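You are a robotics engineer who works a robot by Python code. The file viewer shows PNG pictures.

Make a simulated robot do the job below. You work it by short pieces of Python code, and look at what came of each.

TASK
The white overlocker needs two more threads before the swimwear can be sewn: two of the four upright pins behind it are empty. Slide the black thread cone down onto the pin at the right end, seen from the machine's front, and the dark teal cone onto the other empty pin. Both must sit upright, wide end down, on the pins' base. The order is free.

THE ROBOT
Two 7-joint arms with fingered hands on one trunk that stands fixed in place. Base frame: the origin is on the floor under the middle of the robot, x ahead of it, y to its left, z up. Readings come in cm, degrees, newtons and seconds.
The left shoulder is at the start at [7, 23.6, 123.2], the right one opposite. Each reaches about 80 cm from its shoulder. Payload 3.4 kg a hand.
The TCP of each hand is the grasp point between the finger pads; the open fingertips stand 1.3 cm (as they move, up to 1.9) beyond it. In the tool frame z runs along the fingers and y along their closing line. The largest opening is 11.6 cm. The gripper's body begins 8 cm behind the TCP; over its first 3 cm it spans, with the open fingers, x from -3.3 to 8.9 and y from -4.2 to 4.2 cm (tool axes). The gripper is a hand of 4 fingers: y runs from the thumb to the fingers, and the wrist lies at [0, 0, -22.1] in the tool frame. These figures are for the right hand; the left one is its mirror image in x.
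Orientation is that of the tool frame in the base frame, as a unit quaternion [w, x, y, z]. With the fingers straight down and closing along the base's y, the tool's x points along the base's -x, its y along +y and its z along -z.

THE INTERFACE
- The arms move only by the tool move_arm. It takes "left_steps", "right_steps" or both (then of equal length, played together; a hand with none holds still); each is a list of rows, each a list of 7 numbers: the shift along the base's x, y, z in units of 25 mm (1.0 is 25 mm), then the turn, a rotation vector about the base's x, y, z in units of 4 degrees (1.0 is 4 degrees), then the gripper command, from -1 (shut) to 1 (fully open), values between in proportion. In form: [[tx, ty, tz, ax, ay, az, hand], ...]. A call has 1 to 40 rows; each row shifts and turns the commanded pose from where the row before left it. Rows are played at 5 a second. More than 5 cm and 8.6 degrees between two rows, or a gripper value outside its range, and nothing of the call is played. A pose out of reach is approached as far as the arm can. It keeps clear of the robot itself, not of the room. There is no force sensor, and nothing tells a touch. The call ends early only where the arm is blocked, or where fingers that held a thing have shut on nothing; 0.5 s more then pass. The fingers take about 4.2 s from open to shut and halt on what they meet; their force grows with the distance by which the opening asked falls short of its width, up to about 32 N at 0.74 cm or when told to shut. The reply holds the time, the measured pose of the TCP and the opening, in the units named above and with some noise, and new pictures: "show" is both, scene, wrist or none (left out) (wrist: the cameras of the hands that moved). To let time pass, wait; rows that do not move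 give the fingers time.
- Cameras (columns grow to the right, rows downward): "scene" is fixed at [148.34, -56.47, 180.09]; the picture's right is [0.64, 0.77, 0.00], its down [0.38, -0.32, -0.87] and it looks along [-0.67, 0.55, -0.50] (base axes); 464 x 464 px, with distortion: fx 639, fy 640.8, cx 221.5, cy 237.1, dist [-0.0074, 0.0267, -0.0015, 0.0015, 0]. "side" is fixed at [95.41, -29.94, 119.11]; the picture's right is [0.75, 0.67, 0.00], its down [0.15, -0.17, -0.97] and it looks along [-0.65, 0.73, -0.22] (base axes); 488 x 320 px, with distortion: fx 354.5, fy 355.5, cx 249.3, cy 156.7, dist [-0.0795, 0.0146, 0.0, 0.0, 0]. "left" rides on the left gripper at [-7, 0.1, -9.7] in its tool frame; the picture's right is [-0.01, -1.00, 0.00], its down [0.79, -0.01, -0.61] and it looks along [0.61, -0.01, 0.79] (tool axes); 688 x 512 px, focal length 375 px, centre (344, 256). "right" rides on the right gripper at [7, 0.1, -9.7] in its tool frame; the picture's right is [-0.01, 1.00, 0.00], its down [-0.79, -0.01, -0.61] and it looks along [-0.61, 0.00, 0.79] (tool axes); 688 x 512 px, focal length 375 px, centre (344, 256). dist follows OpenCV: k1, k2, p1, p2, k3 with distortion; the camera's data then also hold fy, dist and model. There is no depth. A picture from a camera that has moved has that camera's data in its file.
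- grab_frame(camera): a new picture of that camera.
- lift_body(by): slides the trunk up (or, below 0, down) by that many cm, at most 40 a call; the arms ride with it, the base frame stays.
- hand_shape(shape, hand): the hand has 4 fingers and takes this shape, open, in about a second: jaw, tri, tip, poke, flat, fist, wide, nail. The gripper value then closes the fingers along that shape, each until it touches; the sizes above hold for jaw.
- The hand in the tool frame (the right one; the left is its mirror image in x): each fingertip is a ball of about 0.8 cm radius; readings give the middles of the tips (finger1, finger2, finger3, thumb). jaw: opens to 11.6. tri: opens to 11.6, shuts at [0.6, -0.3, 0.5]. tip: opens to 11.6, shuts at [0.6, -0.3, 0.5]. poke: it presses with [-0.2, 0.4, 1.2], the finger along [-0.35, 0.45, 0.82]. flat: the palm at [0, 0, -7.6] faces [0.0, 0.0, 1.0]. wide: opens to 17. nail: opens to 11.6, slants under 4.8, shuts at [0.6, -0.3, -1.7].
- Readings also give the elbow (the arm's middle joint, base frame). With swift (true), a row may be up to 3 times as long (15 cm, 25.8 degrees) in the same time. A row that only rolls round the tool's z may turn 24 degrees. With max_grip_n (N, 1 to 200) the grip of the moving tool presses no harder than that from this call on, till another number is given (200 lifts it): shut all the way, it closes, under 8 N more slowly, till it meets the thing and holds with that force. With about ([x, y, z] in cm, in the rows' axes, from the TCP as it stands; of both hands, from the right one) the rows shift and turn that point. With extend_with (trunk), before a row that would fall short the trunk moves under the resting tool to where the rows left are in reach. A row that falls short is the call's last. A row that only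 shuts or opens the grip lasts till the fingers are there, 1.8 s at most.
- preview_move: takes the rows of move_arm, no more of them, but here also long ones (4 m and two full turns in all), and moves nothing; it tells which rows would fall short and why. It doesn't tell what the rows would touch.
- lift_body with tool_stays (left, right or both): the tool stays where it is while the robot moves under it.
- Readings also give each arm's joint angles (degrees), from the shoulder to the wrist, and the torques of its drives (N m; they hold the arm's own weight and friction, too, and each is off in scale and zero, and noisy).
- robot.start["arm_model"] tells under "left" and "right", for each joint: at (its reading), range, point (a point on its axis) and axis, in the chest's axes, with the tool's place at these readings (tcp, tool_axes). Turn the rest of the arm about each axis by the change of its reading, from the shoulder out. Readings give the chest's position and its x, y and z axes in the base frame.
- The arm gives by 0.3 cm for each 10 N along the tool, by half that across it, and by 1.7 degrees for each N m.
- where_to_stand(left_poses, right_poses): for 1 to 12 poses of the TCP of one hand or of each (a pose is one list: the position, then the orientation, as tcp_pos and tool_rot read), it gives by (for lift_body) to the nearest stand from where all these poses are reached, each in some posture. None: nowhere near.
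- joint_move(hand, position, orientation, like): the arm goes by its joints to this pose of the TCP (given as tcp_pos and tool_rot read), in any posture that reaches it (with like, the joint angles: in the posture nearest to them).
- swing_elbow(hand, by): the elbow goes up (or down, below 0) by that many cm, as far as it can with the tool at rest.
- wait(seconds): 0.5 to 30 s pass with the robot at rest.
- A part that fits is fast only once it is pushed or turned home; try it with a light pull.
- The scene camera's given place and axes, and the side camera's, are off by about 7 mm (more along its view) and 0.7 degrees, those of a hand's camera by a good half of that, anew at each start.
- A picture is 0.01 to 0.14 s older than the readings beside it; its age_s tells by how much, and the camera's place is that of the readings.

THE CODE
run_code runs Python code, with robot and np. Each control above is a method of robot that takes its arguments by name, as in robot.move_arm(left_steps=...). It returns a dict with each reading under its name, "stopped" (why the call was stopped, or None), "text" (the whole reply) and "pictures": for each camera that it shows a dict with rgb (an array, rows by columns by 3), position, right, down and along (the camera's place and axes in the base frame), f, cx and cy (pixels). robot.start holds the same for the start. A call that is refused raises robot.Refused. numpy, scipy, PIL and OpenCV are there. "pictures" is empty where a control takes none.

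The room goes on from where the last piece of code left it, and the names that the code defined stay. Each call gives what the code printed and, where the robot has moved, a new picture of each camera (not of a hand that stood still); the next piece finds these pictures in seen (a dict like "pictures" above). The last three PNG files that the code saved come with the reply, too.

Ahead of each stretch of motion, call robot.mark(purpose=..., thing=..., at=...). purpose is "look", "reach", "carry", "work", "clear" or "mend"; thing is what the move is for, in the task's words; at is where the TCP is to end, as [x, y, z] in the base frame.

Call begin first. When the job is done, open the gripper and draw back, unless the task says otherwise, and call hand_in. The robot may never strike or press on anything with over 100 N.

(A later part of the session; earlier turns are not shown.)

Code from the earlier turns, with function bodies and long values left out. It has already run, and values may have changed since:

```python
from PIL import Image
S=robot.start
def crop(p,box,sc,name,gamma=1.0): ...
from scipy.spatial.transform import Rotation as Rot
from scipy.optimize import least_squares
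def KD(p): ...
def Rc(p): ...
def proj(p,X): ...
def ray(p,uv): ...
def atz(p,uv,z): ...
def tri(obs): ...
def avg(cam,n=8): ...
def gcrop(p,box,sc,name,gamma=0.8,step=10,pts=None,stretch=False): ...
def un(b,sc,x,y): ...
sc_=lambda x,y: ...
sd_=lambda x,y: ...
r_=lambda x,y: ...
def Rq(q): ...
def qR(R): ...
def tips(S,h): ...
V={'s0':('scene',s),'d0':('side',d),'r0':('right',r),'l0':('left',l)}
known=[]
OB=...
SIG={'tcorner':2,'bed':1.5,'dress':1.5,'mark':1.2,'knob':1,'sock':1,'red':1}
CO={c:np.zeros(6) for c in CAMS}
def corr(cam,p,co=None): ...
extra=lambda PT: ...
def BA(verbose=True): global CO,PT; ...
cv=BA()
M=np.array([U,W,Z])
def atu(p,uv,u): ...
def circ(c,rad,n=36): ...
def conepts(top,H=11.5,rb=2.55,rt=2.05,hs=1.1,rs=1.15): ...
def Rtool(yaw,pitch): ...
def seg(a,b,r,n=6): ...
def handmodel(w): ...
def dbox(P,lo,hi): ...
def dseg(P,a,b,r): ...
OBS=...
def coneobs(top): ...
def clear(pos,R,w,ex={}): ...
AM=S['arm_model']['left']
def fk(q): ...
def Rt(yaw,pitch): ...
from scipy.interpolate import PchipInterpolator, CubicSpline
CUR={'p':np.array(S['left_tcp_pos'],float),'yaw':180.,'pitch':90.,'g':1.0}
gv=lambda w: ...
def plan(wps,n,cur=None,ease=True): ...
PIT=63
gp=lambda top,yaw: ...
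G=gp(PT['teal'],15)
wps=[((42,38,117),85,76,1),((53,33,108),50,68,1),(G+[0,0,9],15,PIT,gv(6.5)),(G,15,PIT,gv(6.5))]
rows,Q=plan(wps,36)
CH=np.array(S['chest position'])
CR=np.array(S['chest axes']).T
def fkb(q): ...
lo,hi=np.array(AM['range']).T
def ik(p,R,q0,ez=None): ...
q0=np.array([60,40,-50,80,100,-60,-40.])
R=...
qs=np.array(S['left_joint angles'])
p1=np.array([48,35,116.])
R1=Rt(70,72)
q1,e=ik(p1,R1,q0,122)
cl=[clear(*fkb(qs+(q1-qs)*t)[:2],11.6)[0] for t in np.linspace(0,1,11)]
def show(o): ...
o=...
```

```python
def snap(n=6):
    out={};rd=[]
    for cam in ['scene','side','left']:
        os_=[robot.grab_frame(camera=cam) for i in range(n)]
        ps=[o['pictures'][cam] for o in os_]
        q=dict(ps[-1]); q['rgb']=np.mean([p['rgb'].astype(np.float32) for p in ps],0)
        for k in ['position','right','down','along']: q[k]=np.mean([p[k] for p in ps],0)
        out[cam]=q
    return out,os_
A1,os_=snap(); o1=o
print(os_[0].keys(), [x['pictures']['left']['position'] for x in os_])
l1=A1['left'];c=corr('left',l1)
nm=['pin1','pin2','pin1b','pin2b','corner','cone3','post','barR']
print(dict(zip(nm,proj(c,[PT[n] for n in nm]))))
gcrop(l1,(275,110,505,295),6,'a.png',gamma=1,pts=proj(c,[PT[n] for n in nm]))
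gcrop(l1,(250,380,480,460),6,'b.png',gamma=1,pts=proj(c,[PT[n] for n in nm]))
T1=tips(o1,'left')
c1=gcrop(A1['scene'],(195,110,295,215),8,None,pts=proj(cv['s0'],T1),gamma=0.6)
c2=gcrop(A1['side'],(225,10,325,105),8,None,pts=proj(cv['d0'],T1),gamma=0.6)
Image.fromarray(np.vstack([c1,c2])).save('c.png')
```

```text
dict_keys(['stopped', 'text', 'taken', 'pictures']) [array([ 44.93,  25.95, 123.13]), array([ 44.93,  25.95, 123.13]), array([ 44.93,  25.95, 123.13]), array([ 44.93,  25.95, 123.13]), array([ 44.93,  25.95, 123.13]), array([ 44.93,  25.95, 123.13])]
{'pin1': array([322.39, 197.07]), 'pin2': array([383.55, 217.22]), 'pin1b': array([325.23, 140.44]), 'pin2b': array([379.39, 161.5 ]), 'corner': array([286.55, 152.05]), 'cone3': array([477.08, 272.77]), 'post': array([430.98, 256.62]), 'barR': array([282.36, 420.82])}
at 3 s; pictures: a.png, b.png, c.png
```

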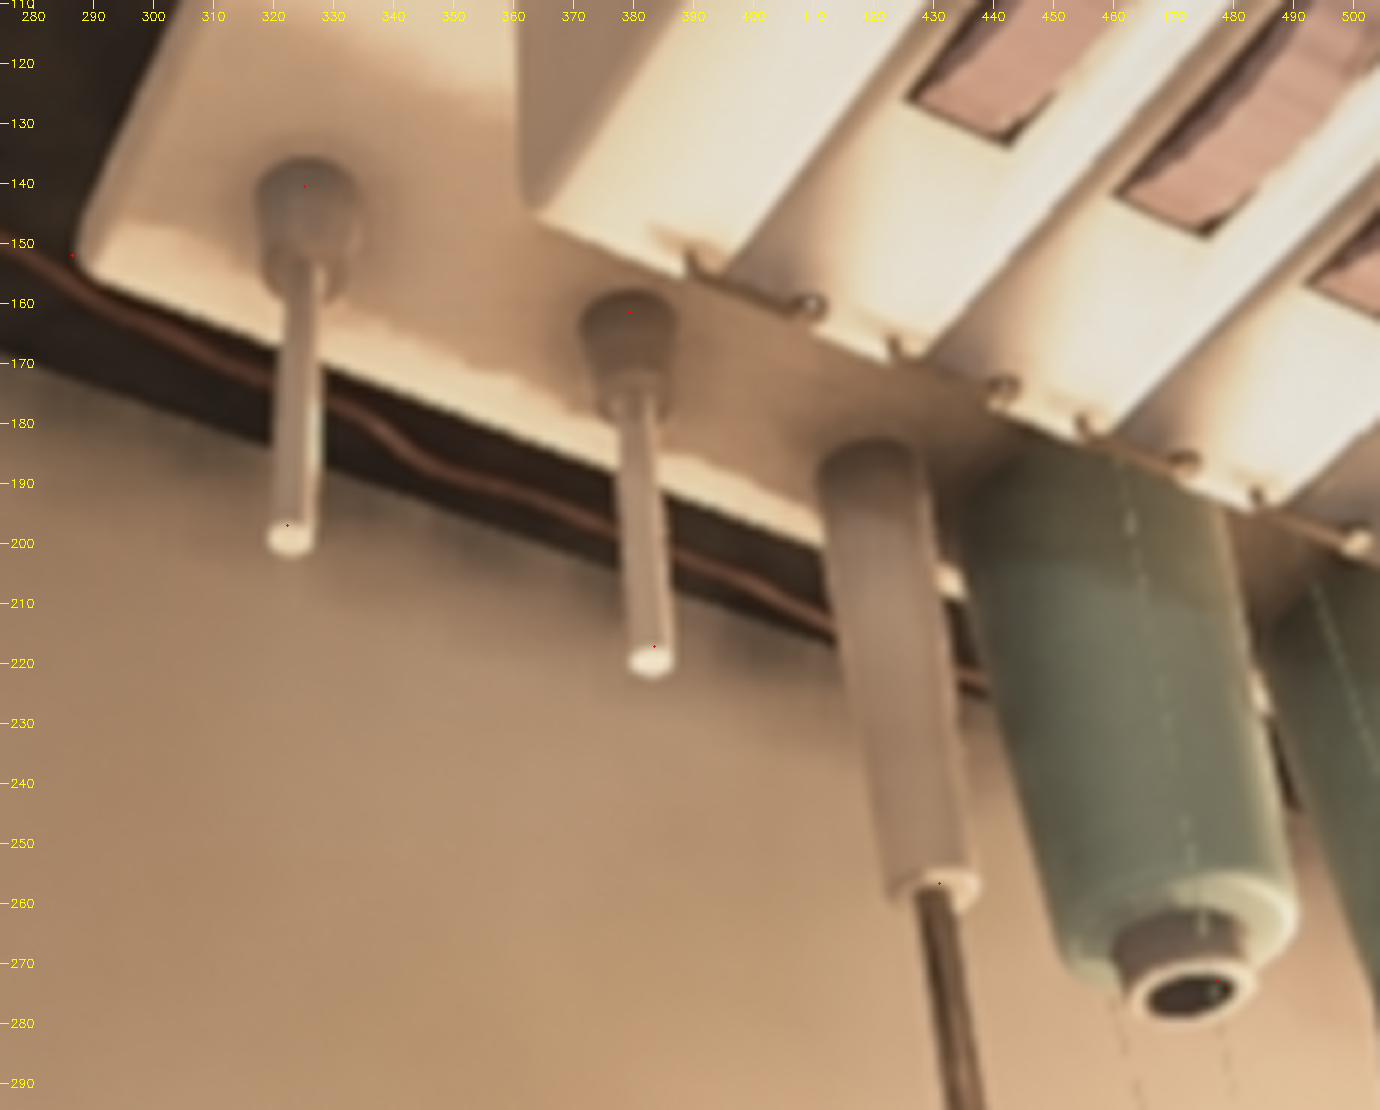

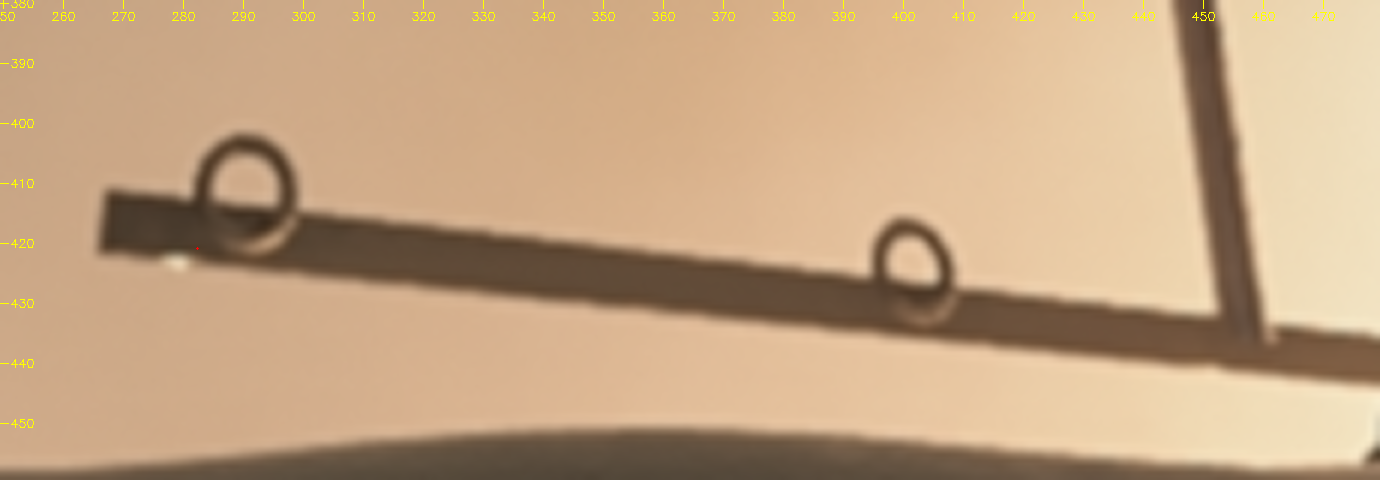

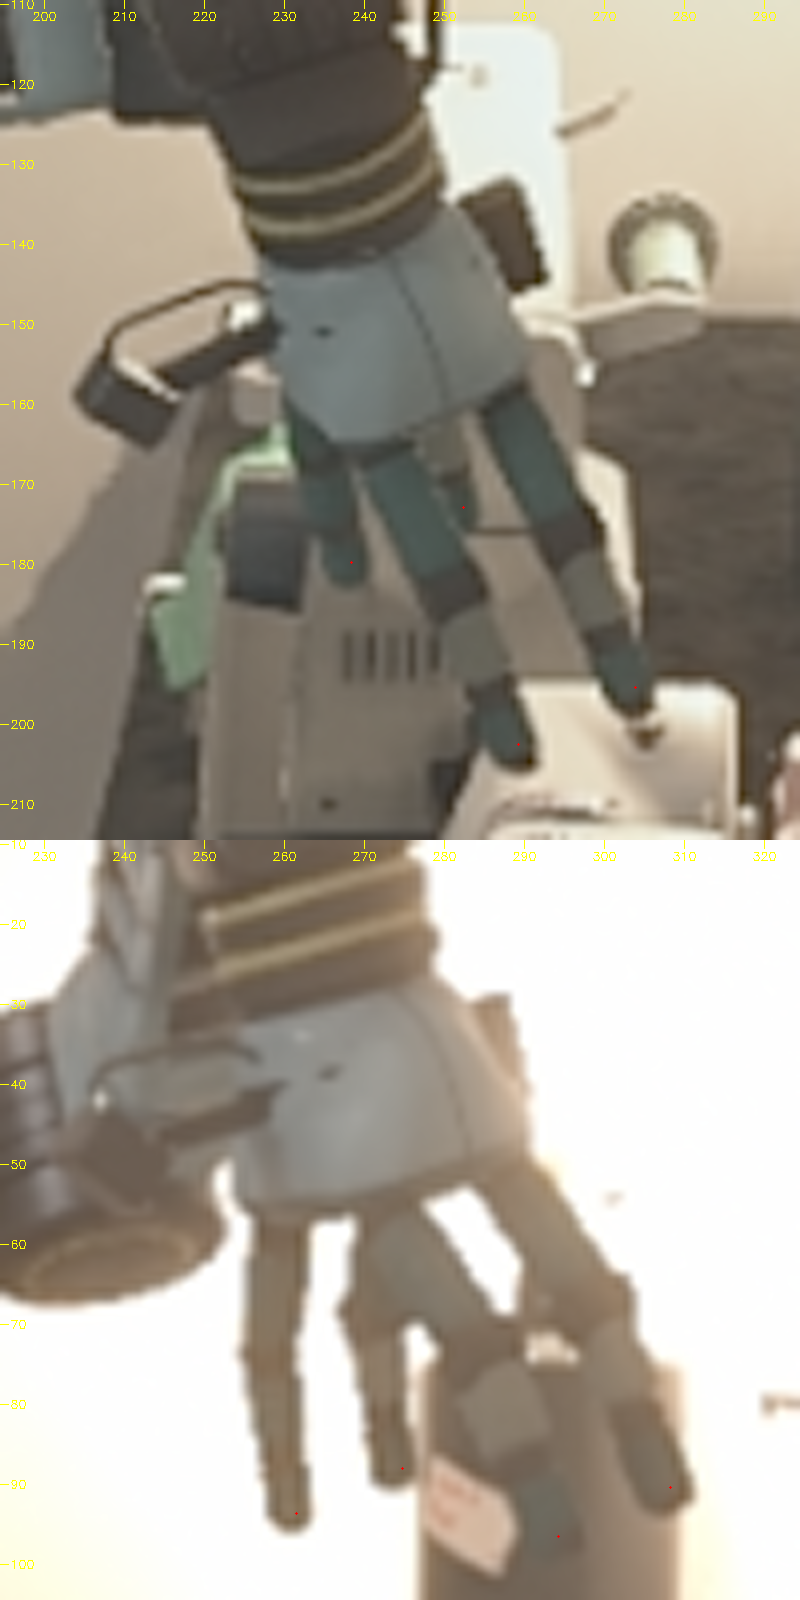

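```python
V['l1']=('left',l1)
for n,uv in {'pin1':(322.8,199.4),'pin2':(383,219.7),'pin1b':(325.5,142.7),'pin2b':(379.1,164),'corner':(288.5,155.5),'cone3':(472.8,275.2),'post':(429.9,258.1),'barR':(266.5,416.7)}.items(): OB[n]['l1']=uv
SIG['corner']=1.2;SIG['barR']=1.2
print(proj(cv['s0'],T1),proj(cv['d0'],T1))
def addtips(v,Tn,obs,sg=0.6):
    pr=proj(cv[v],Tn)
    for uv in obs: known.append((v,Tn[np.argmin(np.linalg.norm(pr-uv,axis=1))],uv,sg))
addtips('s0',T1,[(237.6,180),(258.2,202.7),(272.9,196.2)])
addtips('d0',T1,[(260.6,93.4),(273.7,88),(307.6,90.7)])
OB['mcorner']={'s0':(286,235.5),'d0':(308.3,155),'l1':(362.5,145.5)};SIG['mcorner']=1.2
cv=BA()
for n in ['black','teal','pin1','pin2','pin1b','corner','post','cone3','barL','barR','mcorner']: print(n,M@PT[n])
R=Rq(o1['left_tool_rot']);p=np.array(o1['left_tcp_pos'])
def tool_at_y(c,uv,y):
    o,dd=ray(c,uv); o=R.T@(o-p);dd=R.T@dd; return o+dd*(y-o[1])/dd[1]
print(R[:,1])
for y in(-1.2,0,1.2):
    print(y,[tool_at_y(cv['s0'],uv,y) for uv in[(213.5,165.5),(203.5,159.5),(263,145),(259,132)]],[tool_at_y(cv['d0'],uv,y) for uv in[(241,56),(232,49),(288,29)]])
print('rings',M@atu(cv['l1'],(290.3,411.5),4.2),M@atu(cv['l1'],(290.3,402),4.2),M@atu(cv['l1'],(402,425),-2.6))
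```

```text
[[259.25 202.54]
 [273.85 195.35]
 [252.43 172.83]
 [238.39 179.74]] [[294.19  96.46]
 [308.27  90.32]
 [274.7   87.99]
 [261.51  93.6 ]]
cost 18.181269545227078
scene [-0.29 -0.09 -1.41  0.19  0.32 -0.57] [0.3  0.28 0.38 0.11 0.11 0.11]
side [ 0.36 -0.2  -0.2   0.23 -0.06 -0.12] [0.18 0.16 0.21 0.11 0.13 0.15]
right [ 0.21  0.19  0.06 -0.01 -0.1  -0.16] [0.21 0.23 0.25 0.21 0.2  0.19]
left [ 0.07  0.05 -0.27 -0.2  -0.07  0.16] [0.18 0.15 0.18 0.17 0.18 0.19]
black [55.84 19.67 85.35] [0.21 0.22 0.22] {'s0': [-0.2, -0.0], 'd0': [-0.0, 0.1], 'r0': [0.1, 0.1]}
teal [62.4  28.62 85.35] [0.2  0.25 0.22] {'s0': [0.1, 0.1], 'd0': [-0.2, -0.0], 'r0': [0.0, 0.1]}
pin1 [55.69 50.36 97.75] [0.13 0.15 0.13] {'s0': [0.0, -0.2], 'd0': [-0.3, 0.0], 'l1': [-0.1, -0.1]}
pin2 [50.86 55.19 97.75] [0.14 0.17 0.13] {'s0': [0.0, -0.3], 'd0': [0.2, -0.0], 'l1': [0.1, -0.1]}
pin1b [55.69 50.35 89.2 ] [0.13 0.15 0.16] {'s0': [0.2, 0.1], 'd0': [-0.1, 0.0], 'l1': [0.1, 0.1]}
pin2b [50.86 55.19 89.2 ] [0.14 0.17 0.16] {'s0': [0.2, -0.0], 'd0': [0.0, 0.2], 'l1': [-0.0, -0.1]}
corner [60.36 50.61 89.18] [0.17 0.21 0.18] {'s0': [0.1, -0.1], 'd0': [0.0, -0.7], 'l1': [-0.1, -0.2]}
cone3 [ 43.02  63.12 101.4 ] [0.19 0.32 0.19] {'s0': [0.2, 0.1], 'd0': [0.1, -0.6], 'l1': [0.1, -0.2]}
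cone4 [ 36.59  69.63 101.09] [0.49 0.65 0.3 ] {'s0': [0.2, 0.2], 'd0': [-0.2, -0.2]}
barL [ 35.41  72.57 117.75] [0.37 0.48 0.14] {'s0': [0.3, 0.2], 'd0': [-0.4, -0.1]}
barR [ 58.49  49.34 117.74] [0.16 0.26 0.13] {'s0': [-0.2, 2.8], 'd0': [-0.1, 0.1], 'l1': [0.2, 0.6]}
post [47.11 60.61 99.9 ] [0.17 0.26 0.17] {'s0': [0.0, 0.0], 'd0': [-0.1, 0.0], 'l1': [-0.0, 0.0]}
red [13.32 12.08 24.65] [0.42 0.31 0.69] {'s0': [-0.1, -0.1], 'l0': [-0.1, -0.1]}
sock [-95.58  75.57  49.24] [2.1  1.02 1.2 ] {'s0': [0.1, -0.7], 'd0': [-0.1, 0.5], 'l0': [0.1, -0.3]}
dress [70.12  0.79 85.74] [0.3  0.25 0.37] {'s0': [0.0, -0.0], 'r0': [-0.0, -0.0]}
cl1 [77.85 -5.12 85.92] [0.22 0.2  0.26] {'s0': [-0.2, -0.2], 'r0': [0.0, 0.2]}
cl2 [92.99 11.23 85.97] [0.23 0.23 0.26] {'s0': [0.1, 0.1], 'r0': [-0.0, -0.2]}
ring [102.56  23.35  87.19] [0.23 0.28 0.28] {'s0': [0.1, -0.1], 'r0': [-0.2, -0.1]}
tcorner [52.56  2.29 73.78] [0.33 0.3  0.63] {'s0': [0.3, -0.0], 'r0': [-0.1, -0.1]}
knob [ 35.16  54.64 101.01] [0.14 0.21 0.26] {'s0': [-0.4, -0.0], 'd0': [-0.0, 0.1], 'l0': [-0.1, -0.1]}
mark [50.28 41.31 82.63] [0.27 0.39 0.35] {'s0': [-0.7, 0.2], 'd0': [0.0, 0.4], 'r0': [0.3, 0.2]}
pk1 [24.7  75.41 86.17] [0.24 0.38 0.39] {'s0': [0.0, -0.0], 'l0': [0.0, 0.0]}
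pk2 [18.9  81.89 85.91] [0.33 0.48 0.45] {'s0': [-0.0, 0.0], 'l0': [-0.0, -0.0]}
bed [17.58 48.73 84.26] [0.33 0.28 0.48] {'s0': [0.4, -0.0], 'd0': [0.6, 0.2], 'l0': [0.3, 0.3]}
mcorner [49.77 44.07 99.61] [0.16 0.24 0.26] {'s0': [-1.7, 0.6], 'd0': [-0.0, 0.6], 'l1': [-0.1, 0.5]}
black [25.76 53.3  85.35]
teal [24.11 64.28 85.35]
pin1 [ 4.03 74.97 97.75]
pin2 [-2.8  75.   97.75]
pin1b [ 4.03 74.97 89.2 ]
corner [ 7.17 78.44 89.18]
post [-9.28 76.2  99.9 ]
cone3 [-13.95  75.1  101.4 ]
barL [-26.01  76.45 117.75]
barR [  6.74  76.23 117.74]
mcorner [ 4.27 66.34 99.61]
[ 0.94 -0.34  0.  ]
-1.2 [array([-7.4 , -1.2 , -8.86]), array([ -9.09,  -1.2 , -11.33]), array([ 5.17, -1.2 , -8.22]), array([  5.16,  -1.2 , -11.7 ])] [array([-7.13, -1.2 , -9.78]), array([ -8.69,  -1.2 , -11.71]), array([  5.94,  -1.2 , -12.04])]
0 [array([-7.62,  0.  , -9.51]), array([ -9.29,   0.  , -11.95]), array([ 4.83,  0.  , -8.88]), array([  4.82,   0.  , -12.32])] [array([-7.74,  0.  , -9.91]), array([ -9.27,   0.  , -11.8 ]), array([  5.1 ,   0.  , -12.12])]
1.2 [array([ -7.83,   1.2 , -10.16]), array([ -9.49,   1.2 , -12.58]), array([ 4.5 ,  1.2 , -9.53]), array([  4.49,   1.2 , -12.94])] [array([ -8.34,   1.2 , -10.03]), array([ -9.85,   1.2 , -11.89]), array([  4.26,   1.2 , -12.2 ])]
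rings [  4.2   79.1  116.54] [  4.2  79.3 115.8] [ -2.6   74.14 117.75]
at 3 s; pictures: none, as the robot has not moved
```

```python
PIT=60; TAB=74.0; GH=8.6
gp=lambda top,yaw:np.array([top[0],top[1],TAB+GH])-0.5*Rt(yaw,PIT)[:,2]
def go(wps,n,check=True,**kw):
    rows,Q=plan(wps,n)
    if check:
        t=robot.preview_move(left_steps=rows)['text']
        if 'would fall short' in t: print(t); return None
    o=robot.move_arm(left_steps=rows,**kw)
    CUR.update(p=Q[-1,:3].copy(),yaw=Q[-1,3],pitch=Q[-1,4],g=Q[-1,5])
    show(o); return o
G=gp(PT['teal'],18)
pre=G-5.5*Rt(18,PIT)[:,2]
wps=[((53,31,104),38,64,gv(9)),(G-11*Rt(18,PIT)[:,2],20,PIT,gv(7.2)),(pre,18,PIT,gv(6.5))]
rows,Q=plan(wps,16)
print(robot.preview_move(left_steps=rows)['text'])
print([clear(q[:3],Rt(q[3],q[4]),(q[5]+1)*5.8,{'black':coneobs(PT['black']),'teal':coneobs(PT['teal'])})[0] for q in Q])
robot.mark(purpose='reach',thing='dark teal thread cone',at=[float(x) for x in G])
o=go(wps,16)
```

```text
every row is in reach
left fingertips at the last pose, as now bent (base frame): [[60.3, 21.0, 86.4], [63.4, 22.0, 88.3], [59.3, 34.6, 88.3], [56.2, 33.5, 86.4]]
[('fing-mach', 14.2), ('fing-mach', 13.6), ('fing-mach', 12.4), ('fing-mach', 10.7), ('fing-mach', 9.0), ('fing-mach', 7.5), ('fing-mach', 6.3), ('fing-mach', 5.7), ('fing-mach', 5.7), ('fing-mach', 6.6), ('fing-mach', 7.2), ('fing-mach', 7.9), ('fing-black', 7.3), ('fing-black', 5.2), ('fing-black', 3.5), ('fing-black', 2.9), ('fing-black', 2.9)]
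None t 6.8
left_tcp_pos [59.54, 27.75, 87.71]
left_width 6.52
left_fingertips [[-1.87, 4.07, 0.4], [1.93, 4.12, 0.49], [1.81, -4.04, 0.43], [-1.91, -4.13, 0.54]]
left_joint angles [77.0, 48.2, -100.8, 90.7, 49.1, -59.4, -13.2]
left_joint torques [15.8, 1.76, 4.94, 0.74, -0.44, 0.13, 0.06]
left_elbow [26.48, 42.04, 118.07]
chest position [0.47, 0.14, 123.04]
pos err [-0.01  0.05 -0.09] rot err [0.16 0.09 0.04]
at 7 s; pictures: scene, left, side
```

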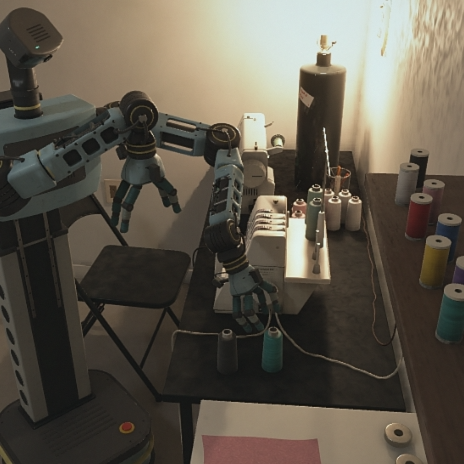

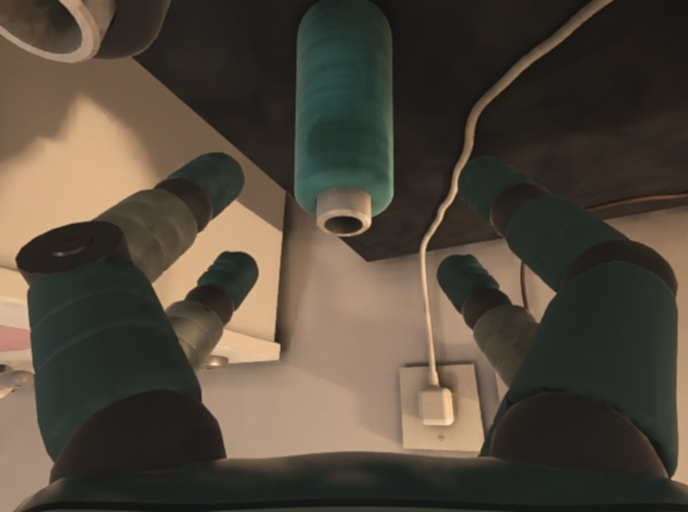

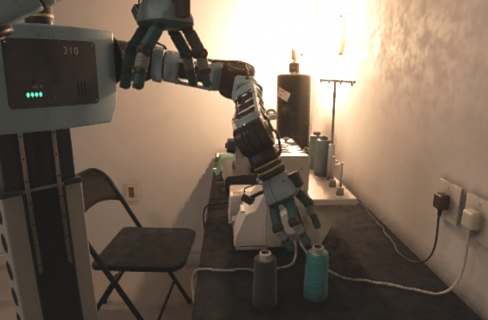

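```python
A2,_=snap();o2=o
l2=A2['left'];c=corr('left',l2);T2=tips(o2,'left')
def ballpts(c,X,rad=0.8,n=24):
    v=X-c['position'];v/=np.linalg.norm(v);a=np.cross(v,[0.3,0.2,1]);a/=np.linalg.norm(a);b=np.cross(v,a)
    t=np.linspace(0,2*np.pi,n,endpoint=False); return X+rad*(np.outer(np.cos(t),a)+np.outer(np.sin(t),b))
pts=np.vstack([conepts(PT['teal'],H=11.35,rb=2.5),conepts(PT['black'],H=11.35,rb=2.5)]+[ballpts(c,X) for X in T2])
print(proj(c,PT['teal']),proj(c,T2))
gcrop(l2,(170,0,530,330),4,'a.png',gamma=0.6,pts=proj(c,pts),step=20)
gcrop(A2['side'],(240,160,340,310),8,'b.png',gamma=0.7,pts=proj(cv['d0'],T2))
gcrop(A2['scene'],(205,255,305,380),8,'c.png',gamma=0.6,pts=proj(cv['s0'],T2))
```

```text
[[342.75 220.66]] [[210.14 181.15]
 [230.74 276.1 ]
 [455.94 276.53]
 [481.45 180.7 ]]
at 7 s; pictures: a.png, b.png, c.png
```

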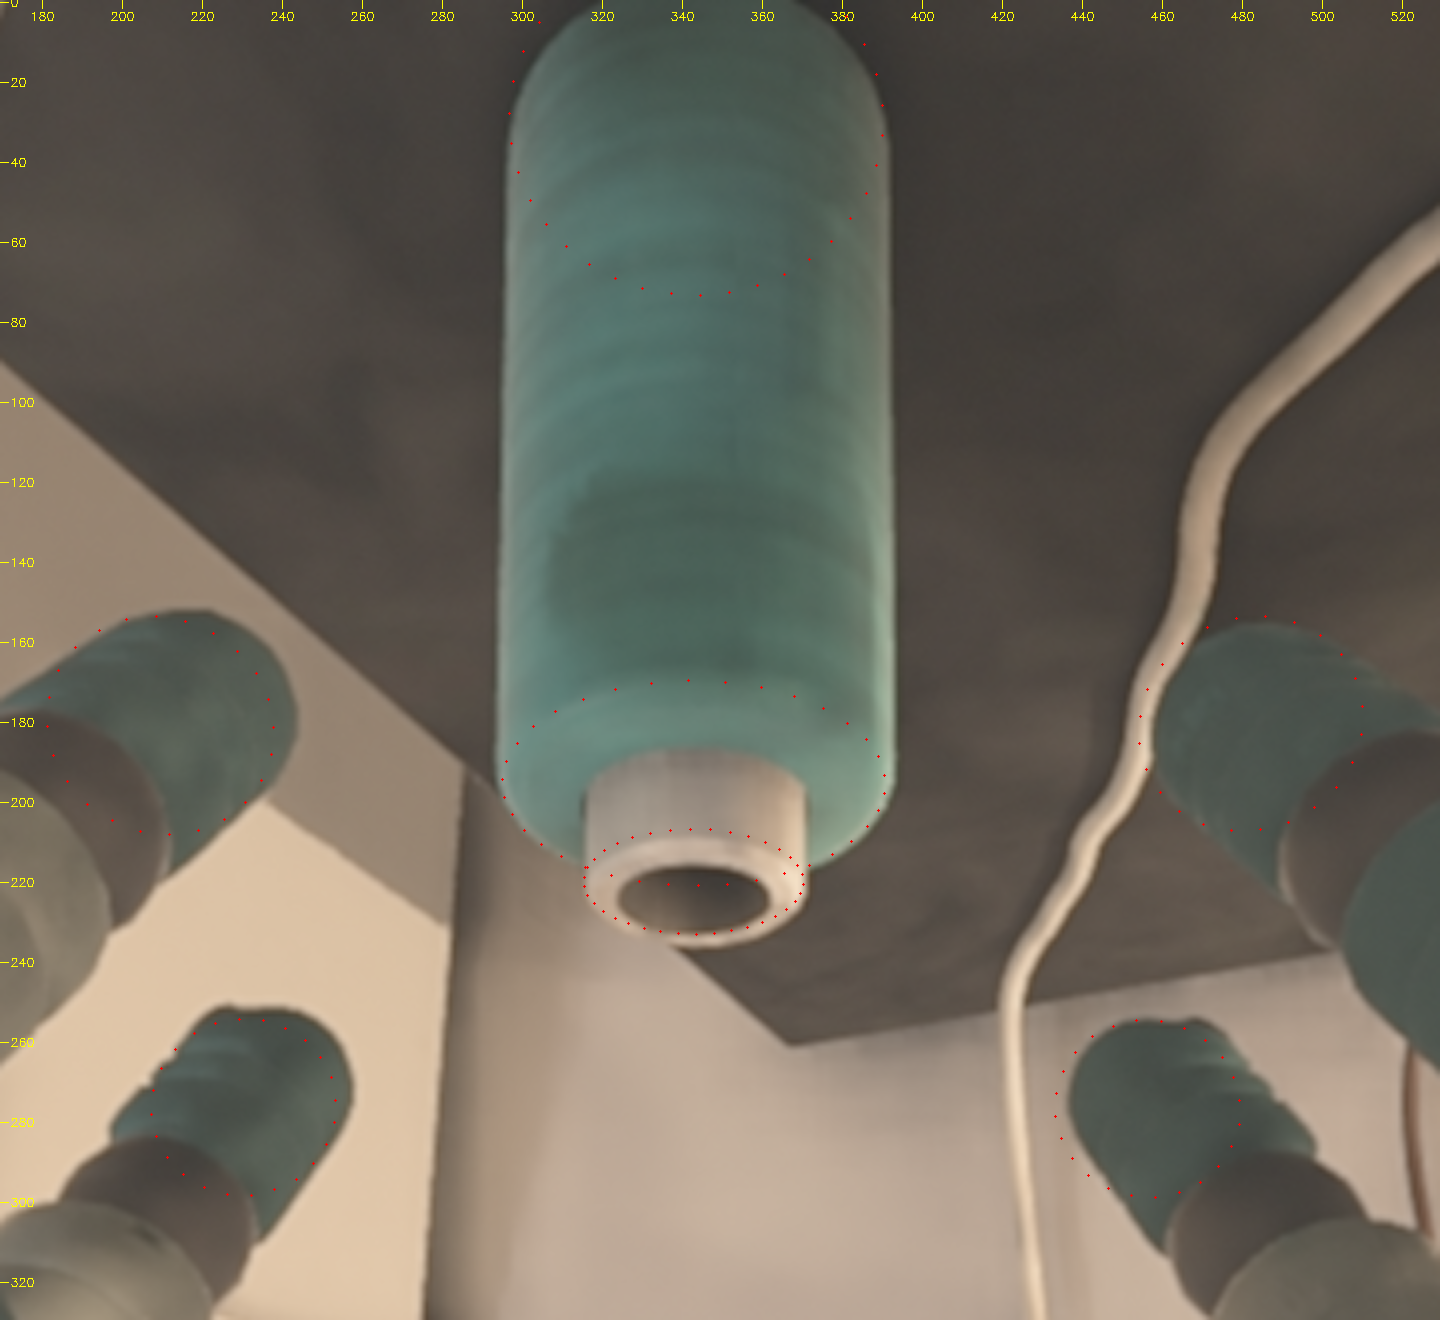

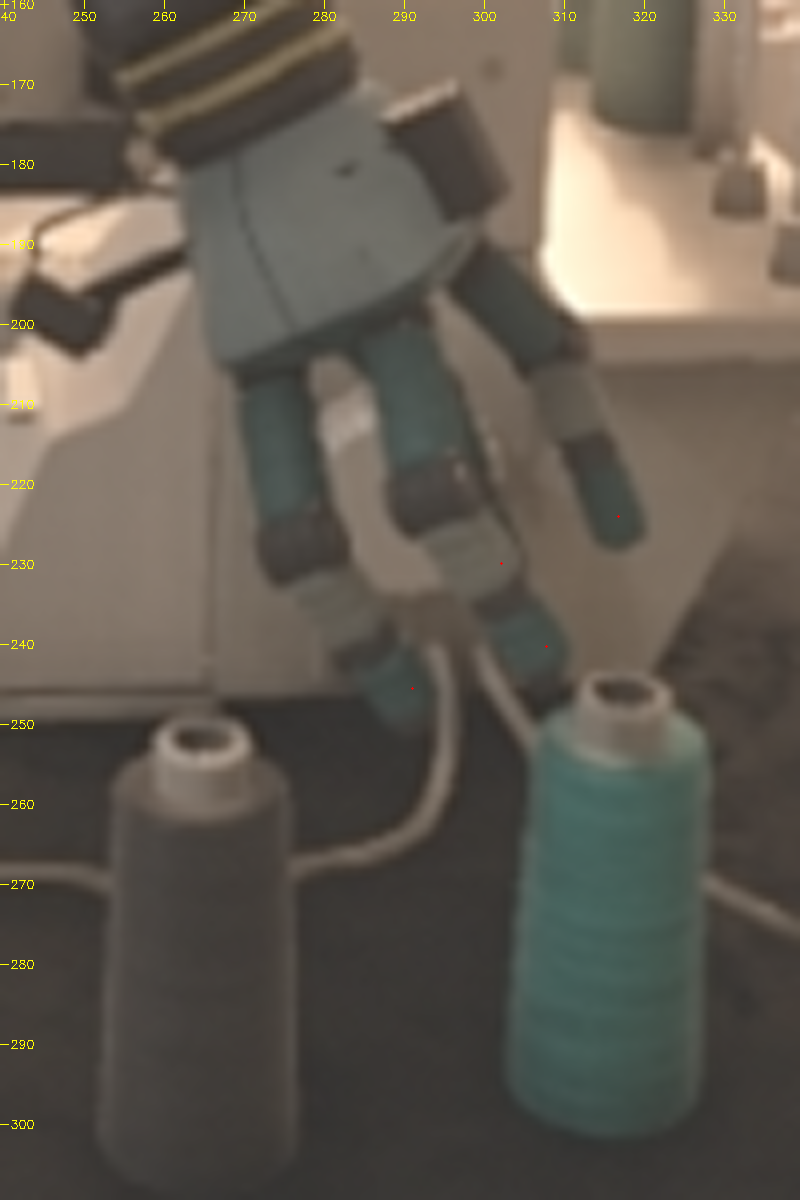

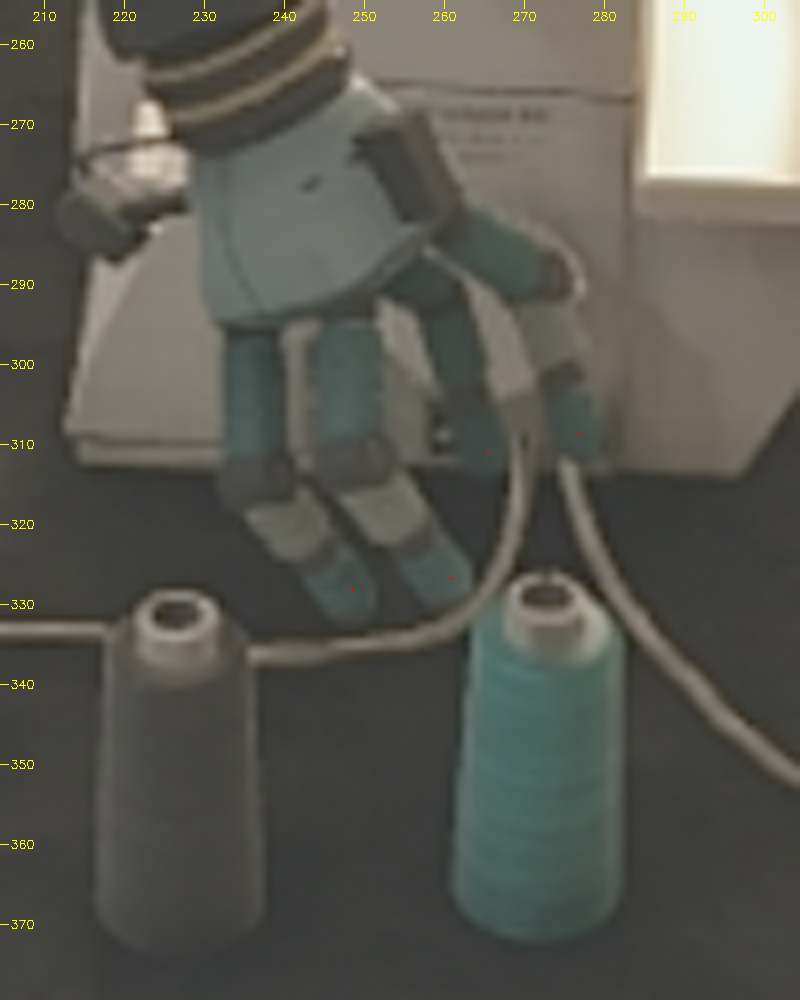

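```python
V['l2']=('left',l2); cv['l2']=corr('left',l2)
addtips('l2',T2,[(215.5,180),(235,273.8),(459.8,276.3),(485,182)],2)
addtips('d0',T2,[(315.8,224),(290,246.3),(306.3,240.5)],.7)
addtips('s0',T2,[(276,308.6),(247.8,328.6),(259.8,327.3)],.7)
OB['teal']['l2']=(342.8,223.8)
cv=BA(False)
print(CO)
for n in ['black','teal','pin1','pin2','pin1b','corner','post','cone3','barL','barR','mcorner']: print(n,PT[n],M@PT[n])
print({v:proj(cv[v],PT['teal'])[0]-uv for v,uv in OB['teal'].items()},[proj(cv[v],X)[0]-uv for v,X,uv,sg in known if v=='l2'])
HC=11.35
gp=lambda top,yaw:np.array([top[0],top[1],top[2]-HC+GH])-0.5*Rt(yaw,PIT)[:,2]
G2=gp(PT['teal'],18);print(G,G2)
if np.linalg.norm(G2-G)<0.5:
    G=G2
    robot.mark(purpose='reach',thing='dark teal thread cone',at=[float(x) for x in G])
    rows,Q=plan([(G,18,PIT,gv(5.0))],7)
    rows+=[[0,0,0,0,0,0,gv(4.4)],[0,0,0,0,0,0,-1]]
    o=robot.move_arm(left_steps=rows,max_grip_n=10)
    CUR.update(p=G.copy(),g=-1.)
    show(o)
```

```text
{'scene': array([-0.33, -0.16, -1.51,  0.22,  0.28, -0.48]), 'side': array([ 0.43, -0.28, -0.28,  0.28, -0.06,  0.07]), 'right': array([ 0.18,  0.32,  0.13,  0.08, -0.09, -0.14]), 'left': array([-0.06,  0.08, -0.32, -0.16, -0.08,  0.22])}
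black [56.04 19.62 85.45] [25.94 53.41 85.45]
teal [62.59 28.55 85.45] [24.29 64.36 85.45]
pin1 [55.81 50.32 97.84] [ 4.15 75.03 97.84]
pin2 [50.99 55.14 97.84] [-2.67 75.05 97.84]
pin1b [55.82 50.31 89.29] [ 4.15 75.03 89.29]
corner [60.5  50.57 89.28] [ 7.29 78.51 89.28]
post [47.22 60.55 99.99] [-9.16 76.24 99.99]
cone3 [ 43.13  63.07 101.48] [-13.83  75.14 101.48]
barL [ 35.45  72.54 117.82] [-25.96  76.45 117.82]
barR [ 58.58  49.27 117.82] [  6.85  76.24 117.82]
mcorner [49.9  44.02 99.7 ] [ 4.39 66.39 99.7 ]
{'s0': array([0.03, 0.27]), 'd0': array([-0.29,  0.07]), 'r0': array([-0.05,  0.04]), 'l2': array([0.06, 0.05])} [array([-0.35,  0.3 ]), array([-0.27,  1.22]), array([-0.68, -0.61]), array([ 0.25, -1.84])]
[62.16 28.55 83.03] [62.35 28.47 83.14]
None t 10.1
left_tcp_pos [62.35, 28.45, 83.21]
left_width 3.05
left_fingertips [[-1.84, 2.22, 0.44], [1.84, 2.12, 0.42], [1.94, -2.17, 0.35], [-1.83, -2.29, 0.49]]
left_joint angles [73.7, 40.9, -103.0, 76.0, 50.6, -51.3, -16.2]
left_joint torques [18.17, 2.03, 4.61, 0.29, -0.32, 0.08, 0.02]
left_elbow [28.12, 39.34, 116.16]
chest position [0.43, 0.27, 123.12]
pos err [ 0.   -0.02  0.07] rot err [0.16 0.09 0.04]
at 10 s; pictures: scene, left, side
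```

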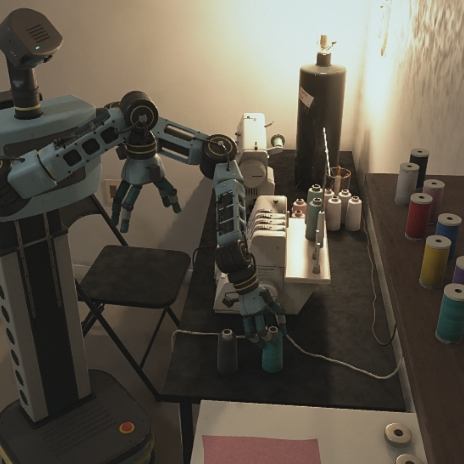

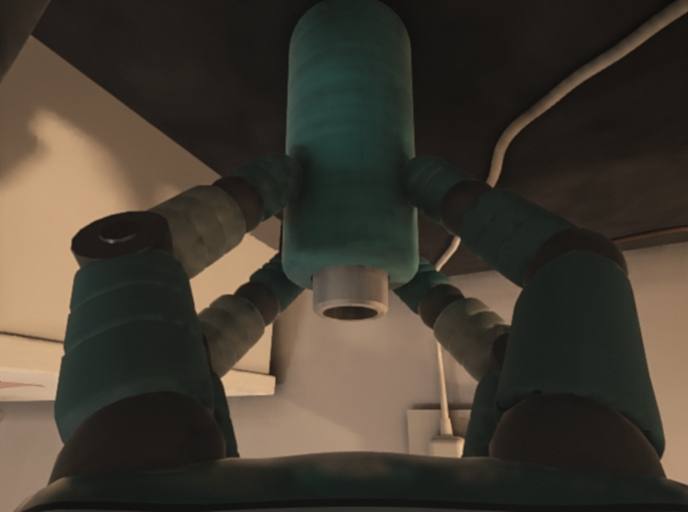

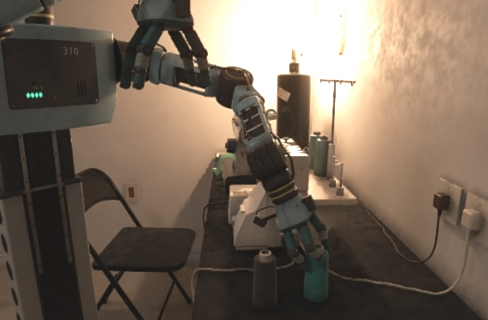

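```python
A3,_=snap();o3=o
l3=A3['left'];c=corr('left',l3);T3=tips(o3,'left')
cp=conepts(PT['teal'],H=11.35,rb=2.55,rt=2.1,hs=1.15,rs=1.17)
pts=np.vstack([cp]+[ballpts(c,X) for X in T3])
gcrop(l3,(170,0,530,350),3,'a.png',gamma=0.6,pts=proj(c,pts),step=20)
c1=gcrop(A3['side'],(280,210,345,310),8,None,gamma=0.7,pts=proj(cv['d0'],cp))
c2=gcrop(A3['scene'],(235,280,300,380),8,None,gamma=0.6,pts=proj(cv['s0'],cp))
Image.fromarray(np.hstack([c1,c2])).save('b.png')
R=Rq(o3['left_tool_rot']);p=np.array(o3['left_tcp_pos'])
def tool_at_x(c,uv,x):
    o,dd=ray(c,uv); o=R.T@(o-p);dd=R.T@dd; return o+dd*(x-o[0])/dd[0]
print([tool_at_x(c,uv,x) for uv,x in [((577,280),-1.9),((628,275),-1.9),((70,248),-2.9),((118,232),-3),((470,207),-1.9),((233,203),-1.9)]])
```

```text
[array([-1.9 , -5.01, -3.84]), array([-1.9 , -6.25, -3.65]), array([-2.9 ,  5.43, -4.22]), array([-3.  ,  4.67, -3.79]), array([-1.9 , -3.51, -0.65]), array([-1.9 ,  3.3 , -0.58])]
at 10 s; pictures: a.png, b.png
```

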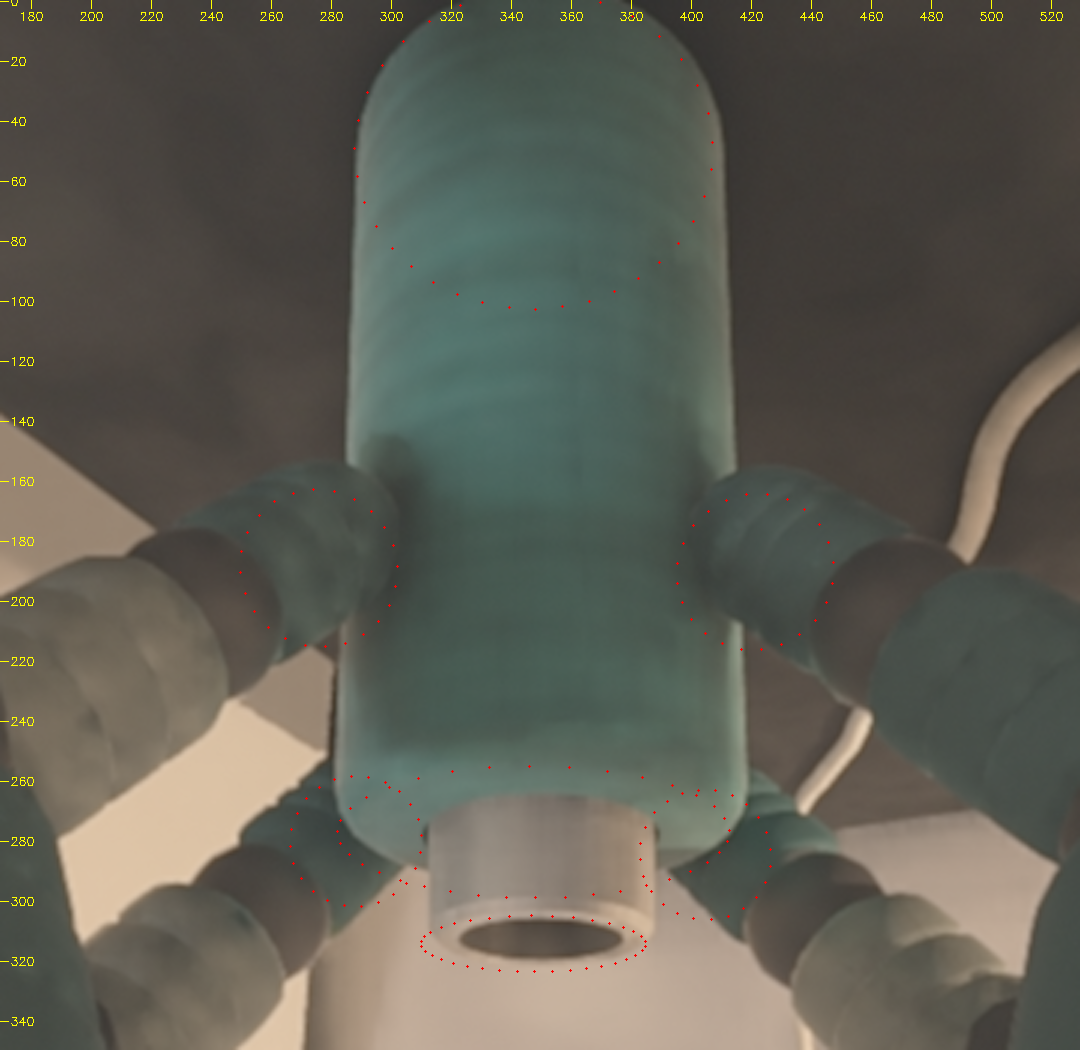

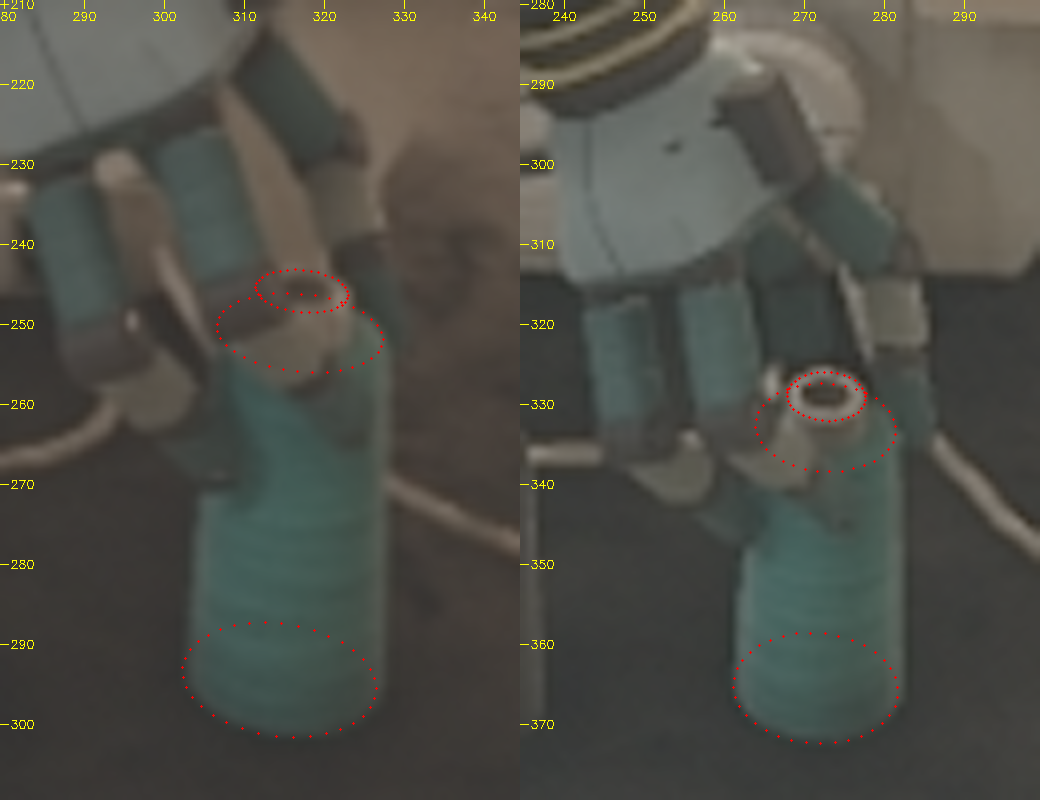

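```python
def handmodel(w):
    h=w/2+.8; k=np.interp(w,[3,4.6,12],[5.0,5.6,5.6]); Gm={}
    Gm['fing']=sum([seg((sx*1.9,sy*3.0,-8),(sx*1.9,sy*k,-3.9),1.0)+[(sx*1.9,sy*k,-3.9,1.25)]+seg((sx*1.9,sy*k,-3.9),(sx*1.9,sy*(h+0.35*(k-h)),-.7),0.9)+seg((sx*1.9,sy*(h+0.35*(k-h)),-.7),(sx*1.9,sy*h,.5),0.8) for sx in(1,-1) for sy in(1,-1)],[])
    Gm['palm']=[(x,y,z,1.2) for x in np.linspace(-2.1,2.1,5) for y in np.linspace(-3.0,3.0,7) for z in np.linspace(-8.6,-11.2,4)]
    Gm['box']=[(4.6,y,z,.3) for y in(-.9,.9) for z in np.linspace(-9.2,-12,5)]
    Gm['wrist']=seg((0,0,-13),(0,0,-19),3.4)+[(0,0,-22.1,5.5)]
    Gm['cam']=[(x,y,z,0.3) for x,z in[(-5.5,-10),(-7.6,-9),(-9.1,-11.3)] for y in(-1.6,0,1.6)]
    return {k:np.array(v) for k,v in Gm.items()}
OBS['post']=lambda P:np.minimum(dseg(P,(-9.2,76.24,89),(-9.2,76.24,99.5),1),dseg(P,(-9.2,76.24,89),(-9.2,76.24,118),.3))
for yaw in [45,48,51,54,57,60,65]:
    R=Rt(yaw,PIT); print(yaw)
    for pin in ['pin2','pin1']:
        p=PT[pin].copy();p[2]=89.3+GH; p=p-0.5*R[:,2]
        ex={'teal':coneobs(PT['pin2']+[0,0,2.8])} if pin=='pin1' else {}
        print('   ',pin,clear(p,R,5.0,ex)[:2],clear(p+[0,0,9.3],R,3.1)[:3])
```

```text
45
    pin2 [('fing-post', 0.4), ('cam-mach', 1.8)] [('fing-post', 0.7), ('box-bar', 1.3), ('palm-bar', 2.3)]
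    pin1 [('fing-teal', -0.2), ('cam-mach', 1.8)] [('box-bar', 1.3), ('palm-bar', 2.3), ('fing-bar', 2.5)]
48
    pin2 [('fing-post', 0.5), ('cam-mach', 1.8)] [('fing-post', 1.0), ('box-bar', 1.3), ('palm-bar', 2.2)]
    pin1 [('fing-teal', -0.3), ('cam-mach', 1.8)] [('box-bar', 1.3), ('palm-bar', 2.2), ('fing-bar', 2.6)]
51
    pin2 [('fing-post', 0.5), ('cam-mach', 1.8)] [('fing-post', 1.2), ('box-bar', 1.2), ('palm-bar', 2.0)]
    pin1 [('fing-teal', -0.3), ('cam-mach', 1.8)] [('box-bar', 1.2), ('palm-bar', 2.1), ('fing-bar', 2.5)]
54
    pin2 [('fing-post', 0.6), ('cam-mach', 1.8)] [('box-bar', 1.2), ('fing-post', 1.4), ('palm-bar', 1.8)]
    pin1 [('fing-teal', -0.4), ('cam-mach', 1.8)] [('box-bar', 1.2), ('palm-bar', 2.0), ('fing-bar', 2.4)]
57
    pin2 [('fing-post', 0.6), ('cam-mach', 1.8)] [('box-bar', 1.1), ('palm-bar', 1.6), ('fing-post', 1.7)]
    pin1 [('fing-teal', -0.4), ('cam-mach', 1.9)] [('box-bar', 1.1), ('palm-bar', 1.9), ('fing-bar', 2.3)]
60
    pin2 [('fing-post', 0.7), ('cam-mach', 1.8)] [('box-bar', 1.1), ('palm-bar', 1.5), ('fing-bar', 1.7)]
    pin1 [('fing-teal', -0.4), ('fing-mach', 2.1)] [('box-bar', 1.1), ('palm-bar', 1.8), ('fing-bar', 2.2)]
65
    pin2 [('fing-post', 0.9), ('fing-mach', 1.7)] [('box-bar', 1.0), ('palm-bar', 1.1), ('fing-bar', 1.4)]
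    pin1 [('fing-teal', -0.4), ('fing-mach', 1.7)] [('box-bar', 1.0), ('palm-bar', 1.7), ('fing-bar', 2.1)]
at 10 s; pictures: none, as the robot has not moved
```

```python
def seat(pin,yaw,dz=0): return np.array([PT[pin][0],PT[pin][1],PT['pin1b'][2]+GH+dz])-0.5*Rt(yaw,PIT)[:,2]
robot.mark(purpose='carry',thing='dark teal thread cone',at=seat('pin2',52).tolist())
o=go([(G+[0,0,6],18,PIT,-1)],5)
A4,_=snap();o4=o
im=np.hstack([gcrop(a['left'],(230,0,470,350),3,None,gamma=0.6,step=20,pts=proj(corr('left',l3),cp)) for a in(A3,A4)])
Image.fromarray(im).save('a.png')
cp4=cp+np.array(o4['left_tcp_pos'])-np.array(o3['left_tcp_pos'])
c1=gcrop(A4['side'],(280,190,345,290),8,None,gamma=0.7,pts=proj(cv['d0'],cp4))
c2=gcrop(A4['scene'],(235,265,300,365),8,None,gamma=0.6,pts=proj(cv['s0'],cp4))
Image.fromarray(np.hstack([c1,c2])).save('b.png')
```

```text
None t 11.7
left_tcp_pos [62.31, 28.45, 89.19]
left_width 3.03
left_fingertips [[-1.84, 2.22, 0.44], [1.84, 2.12, 0.42], [1.94, -2.17, 0.35], [-1.86, -2.19, 0.33]]
left_joint angles [79.1, 45.4, -100.2, 83.9, 53.8, -58.4, -18.7]
left_joint torques [18.69, 1.86, 5.41, 0.58, -0.37, 0.05, 0.02]
left_elbow [27.88, 40.85, 118.45]
chest position [0.45, 0.28, 123.12]
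pos err [-0.04 -0.02  0.05] rot err [0.05 0.08 0.01]
at 12 s; pictures: scene, left, side, a.png, b.png
```

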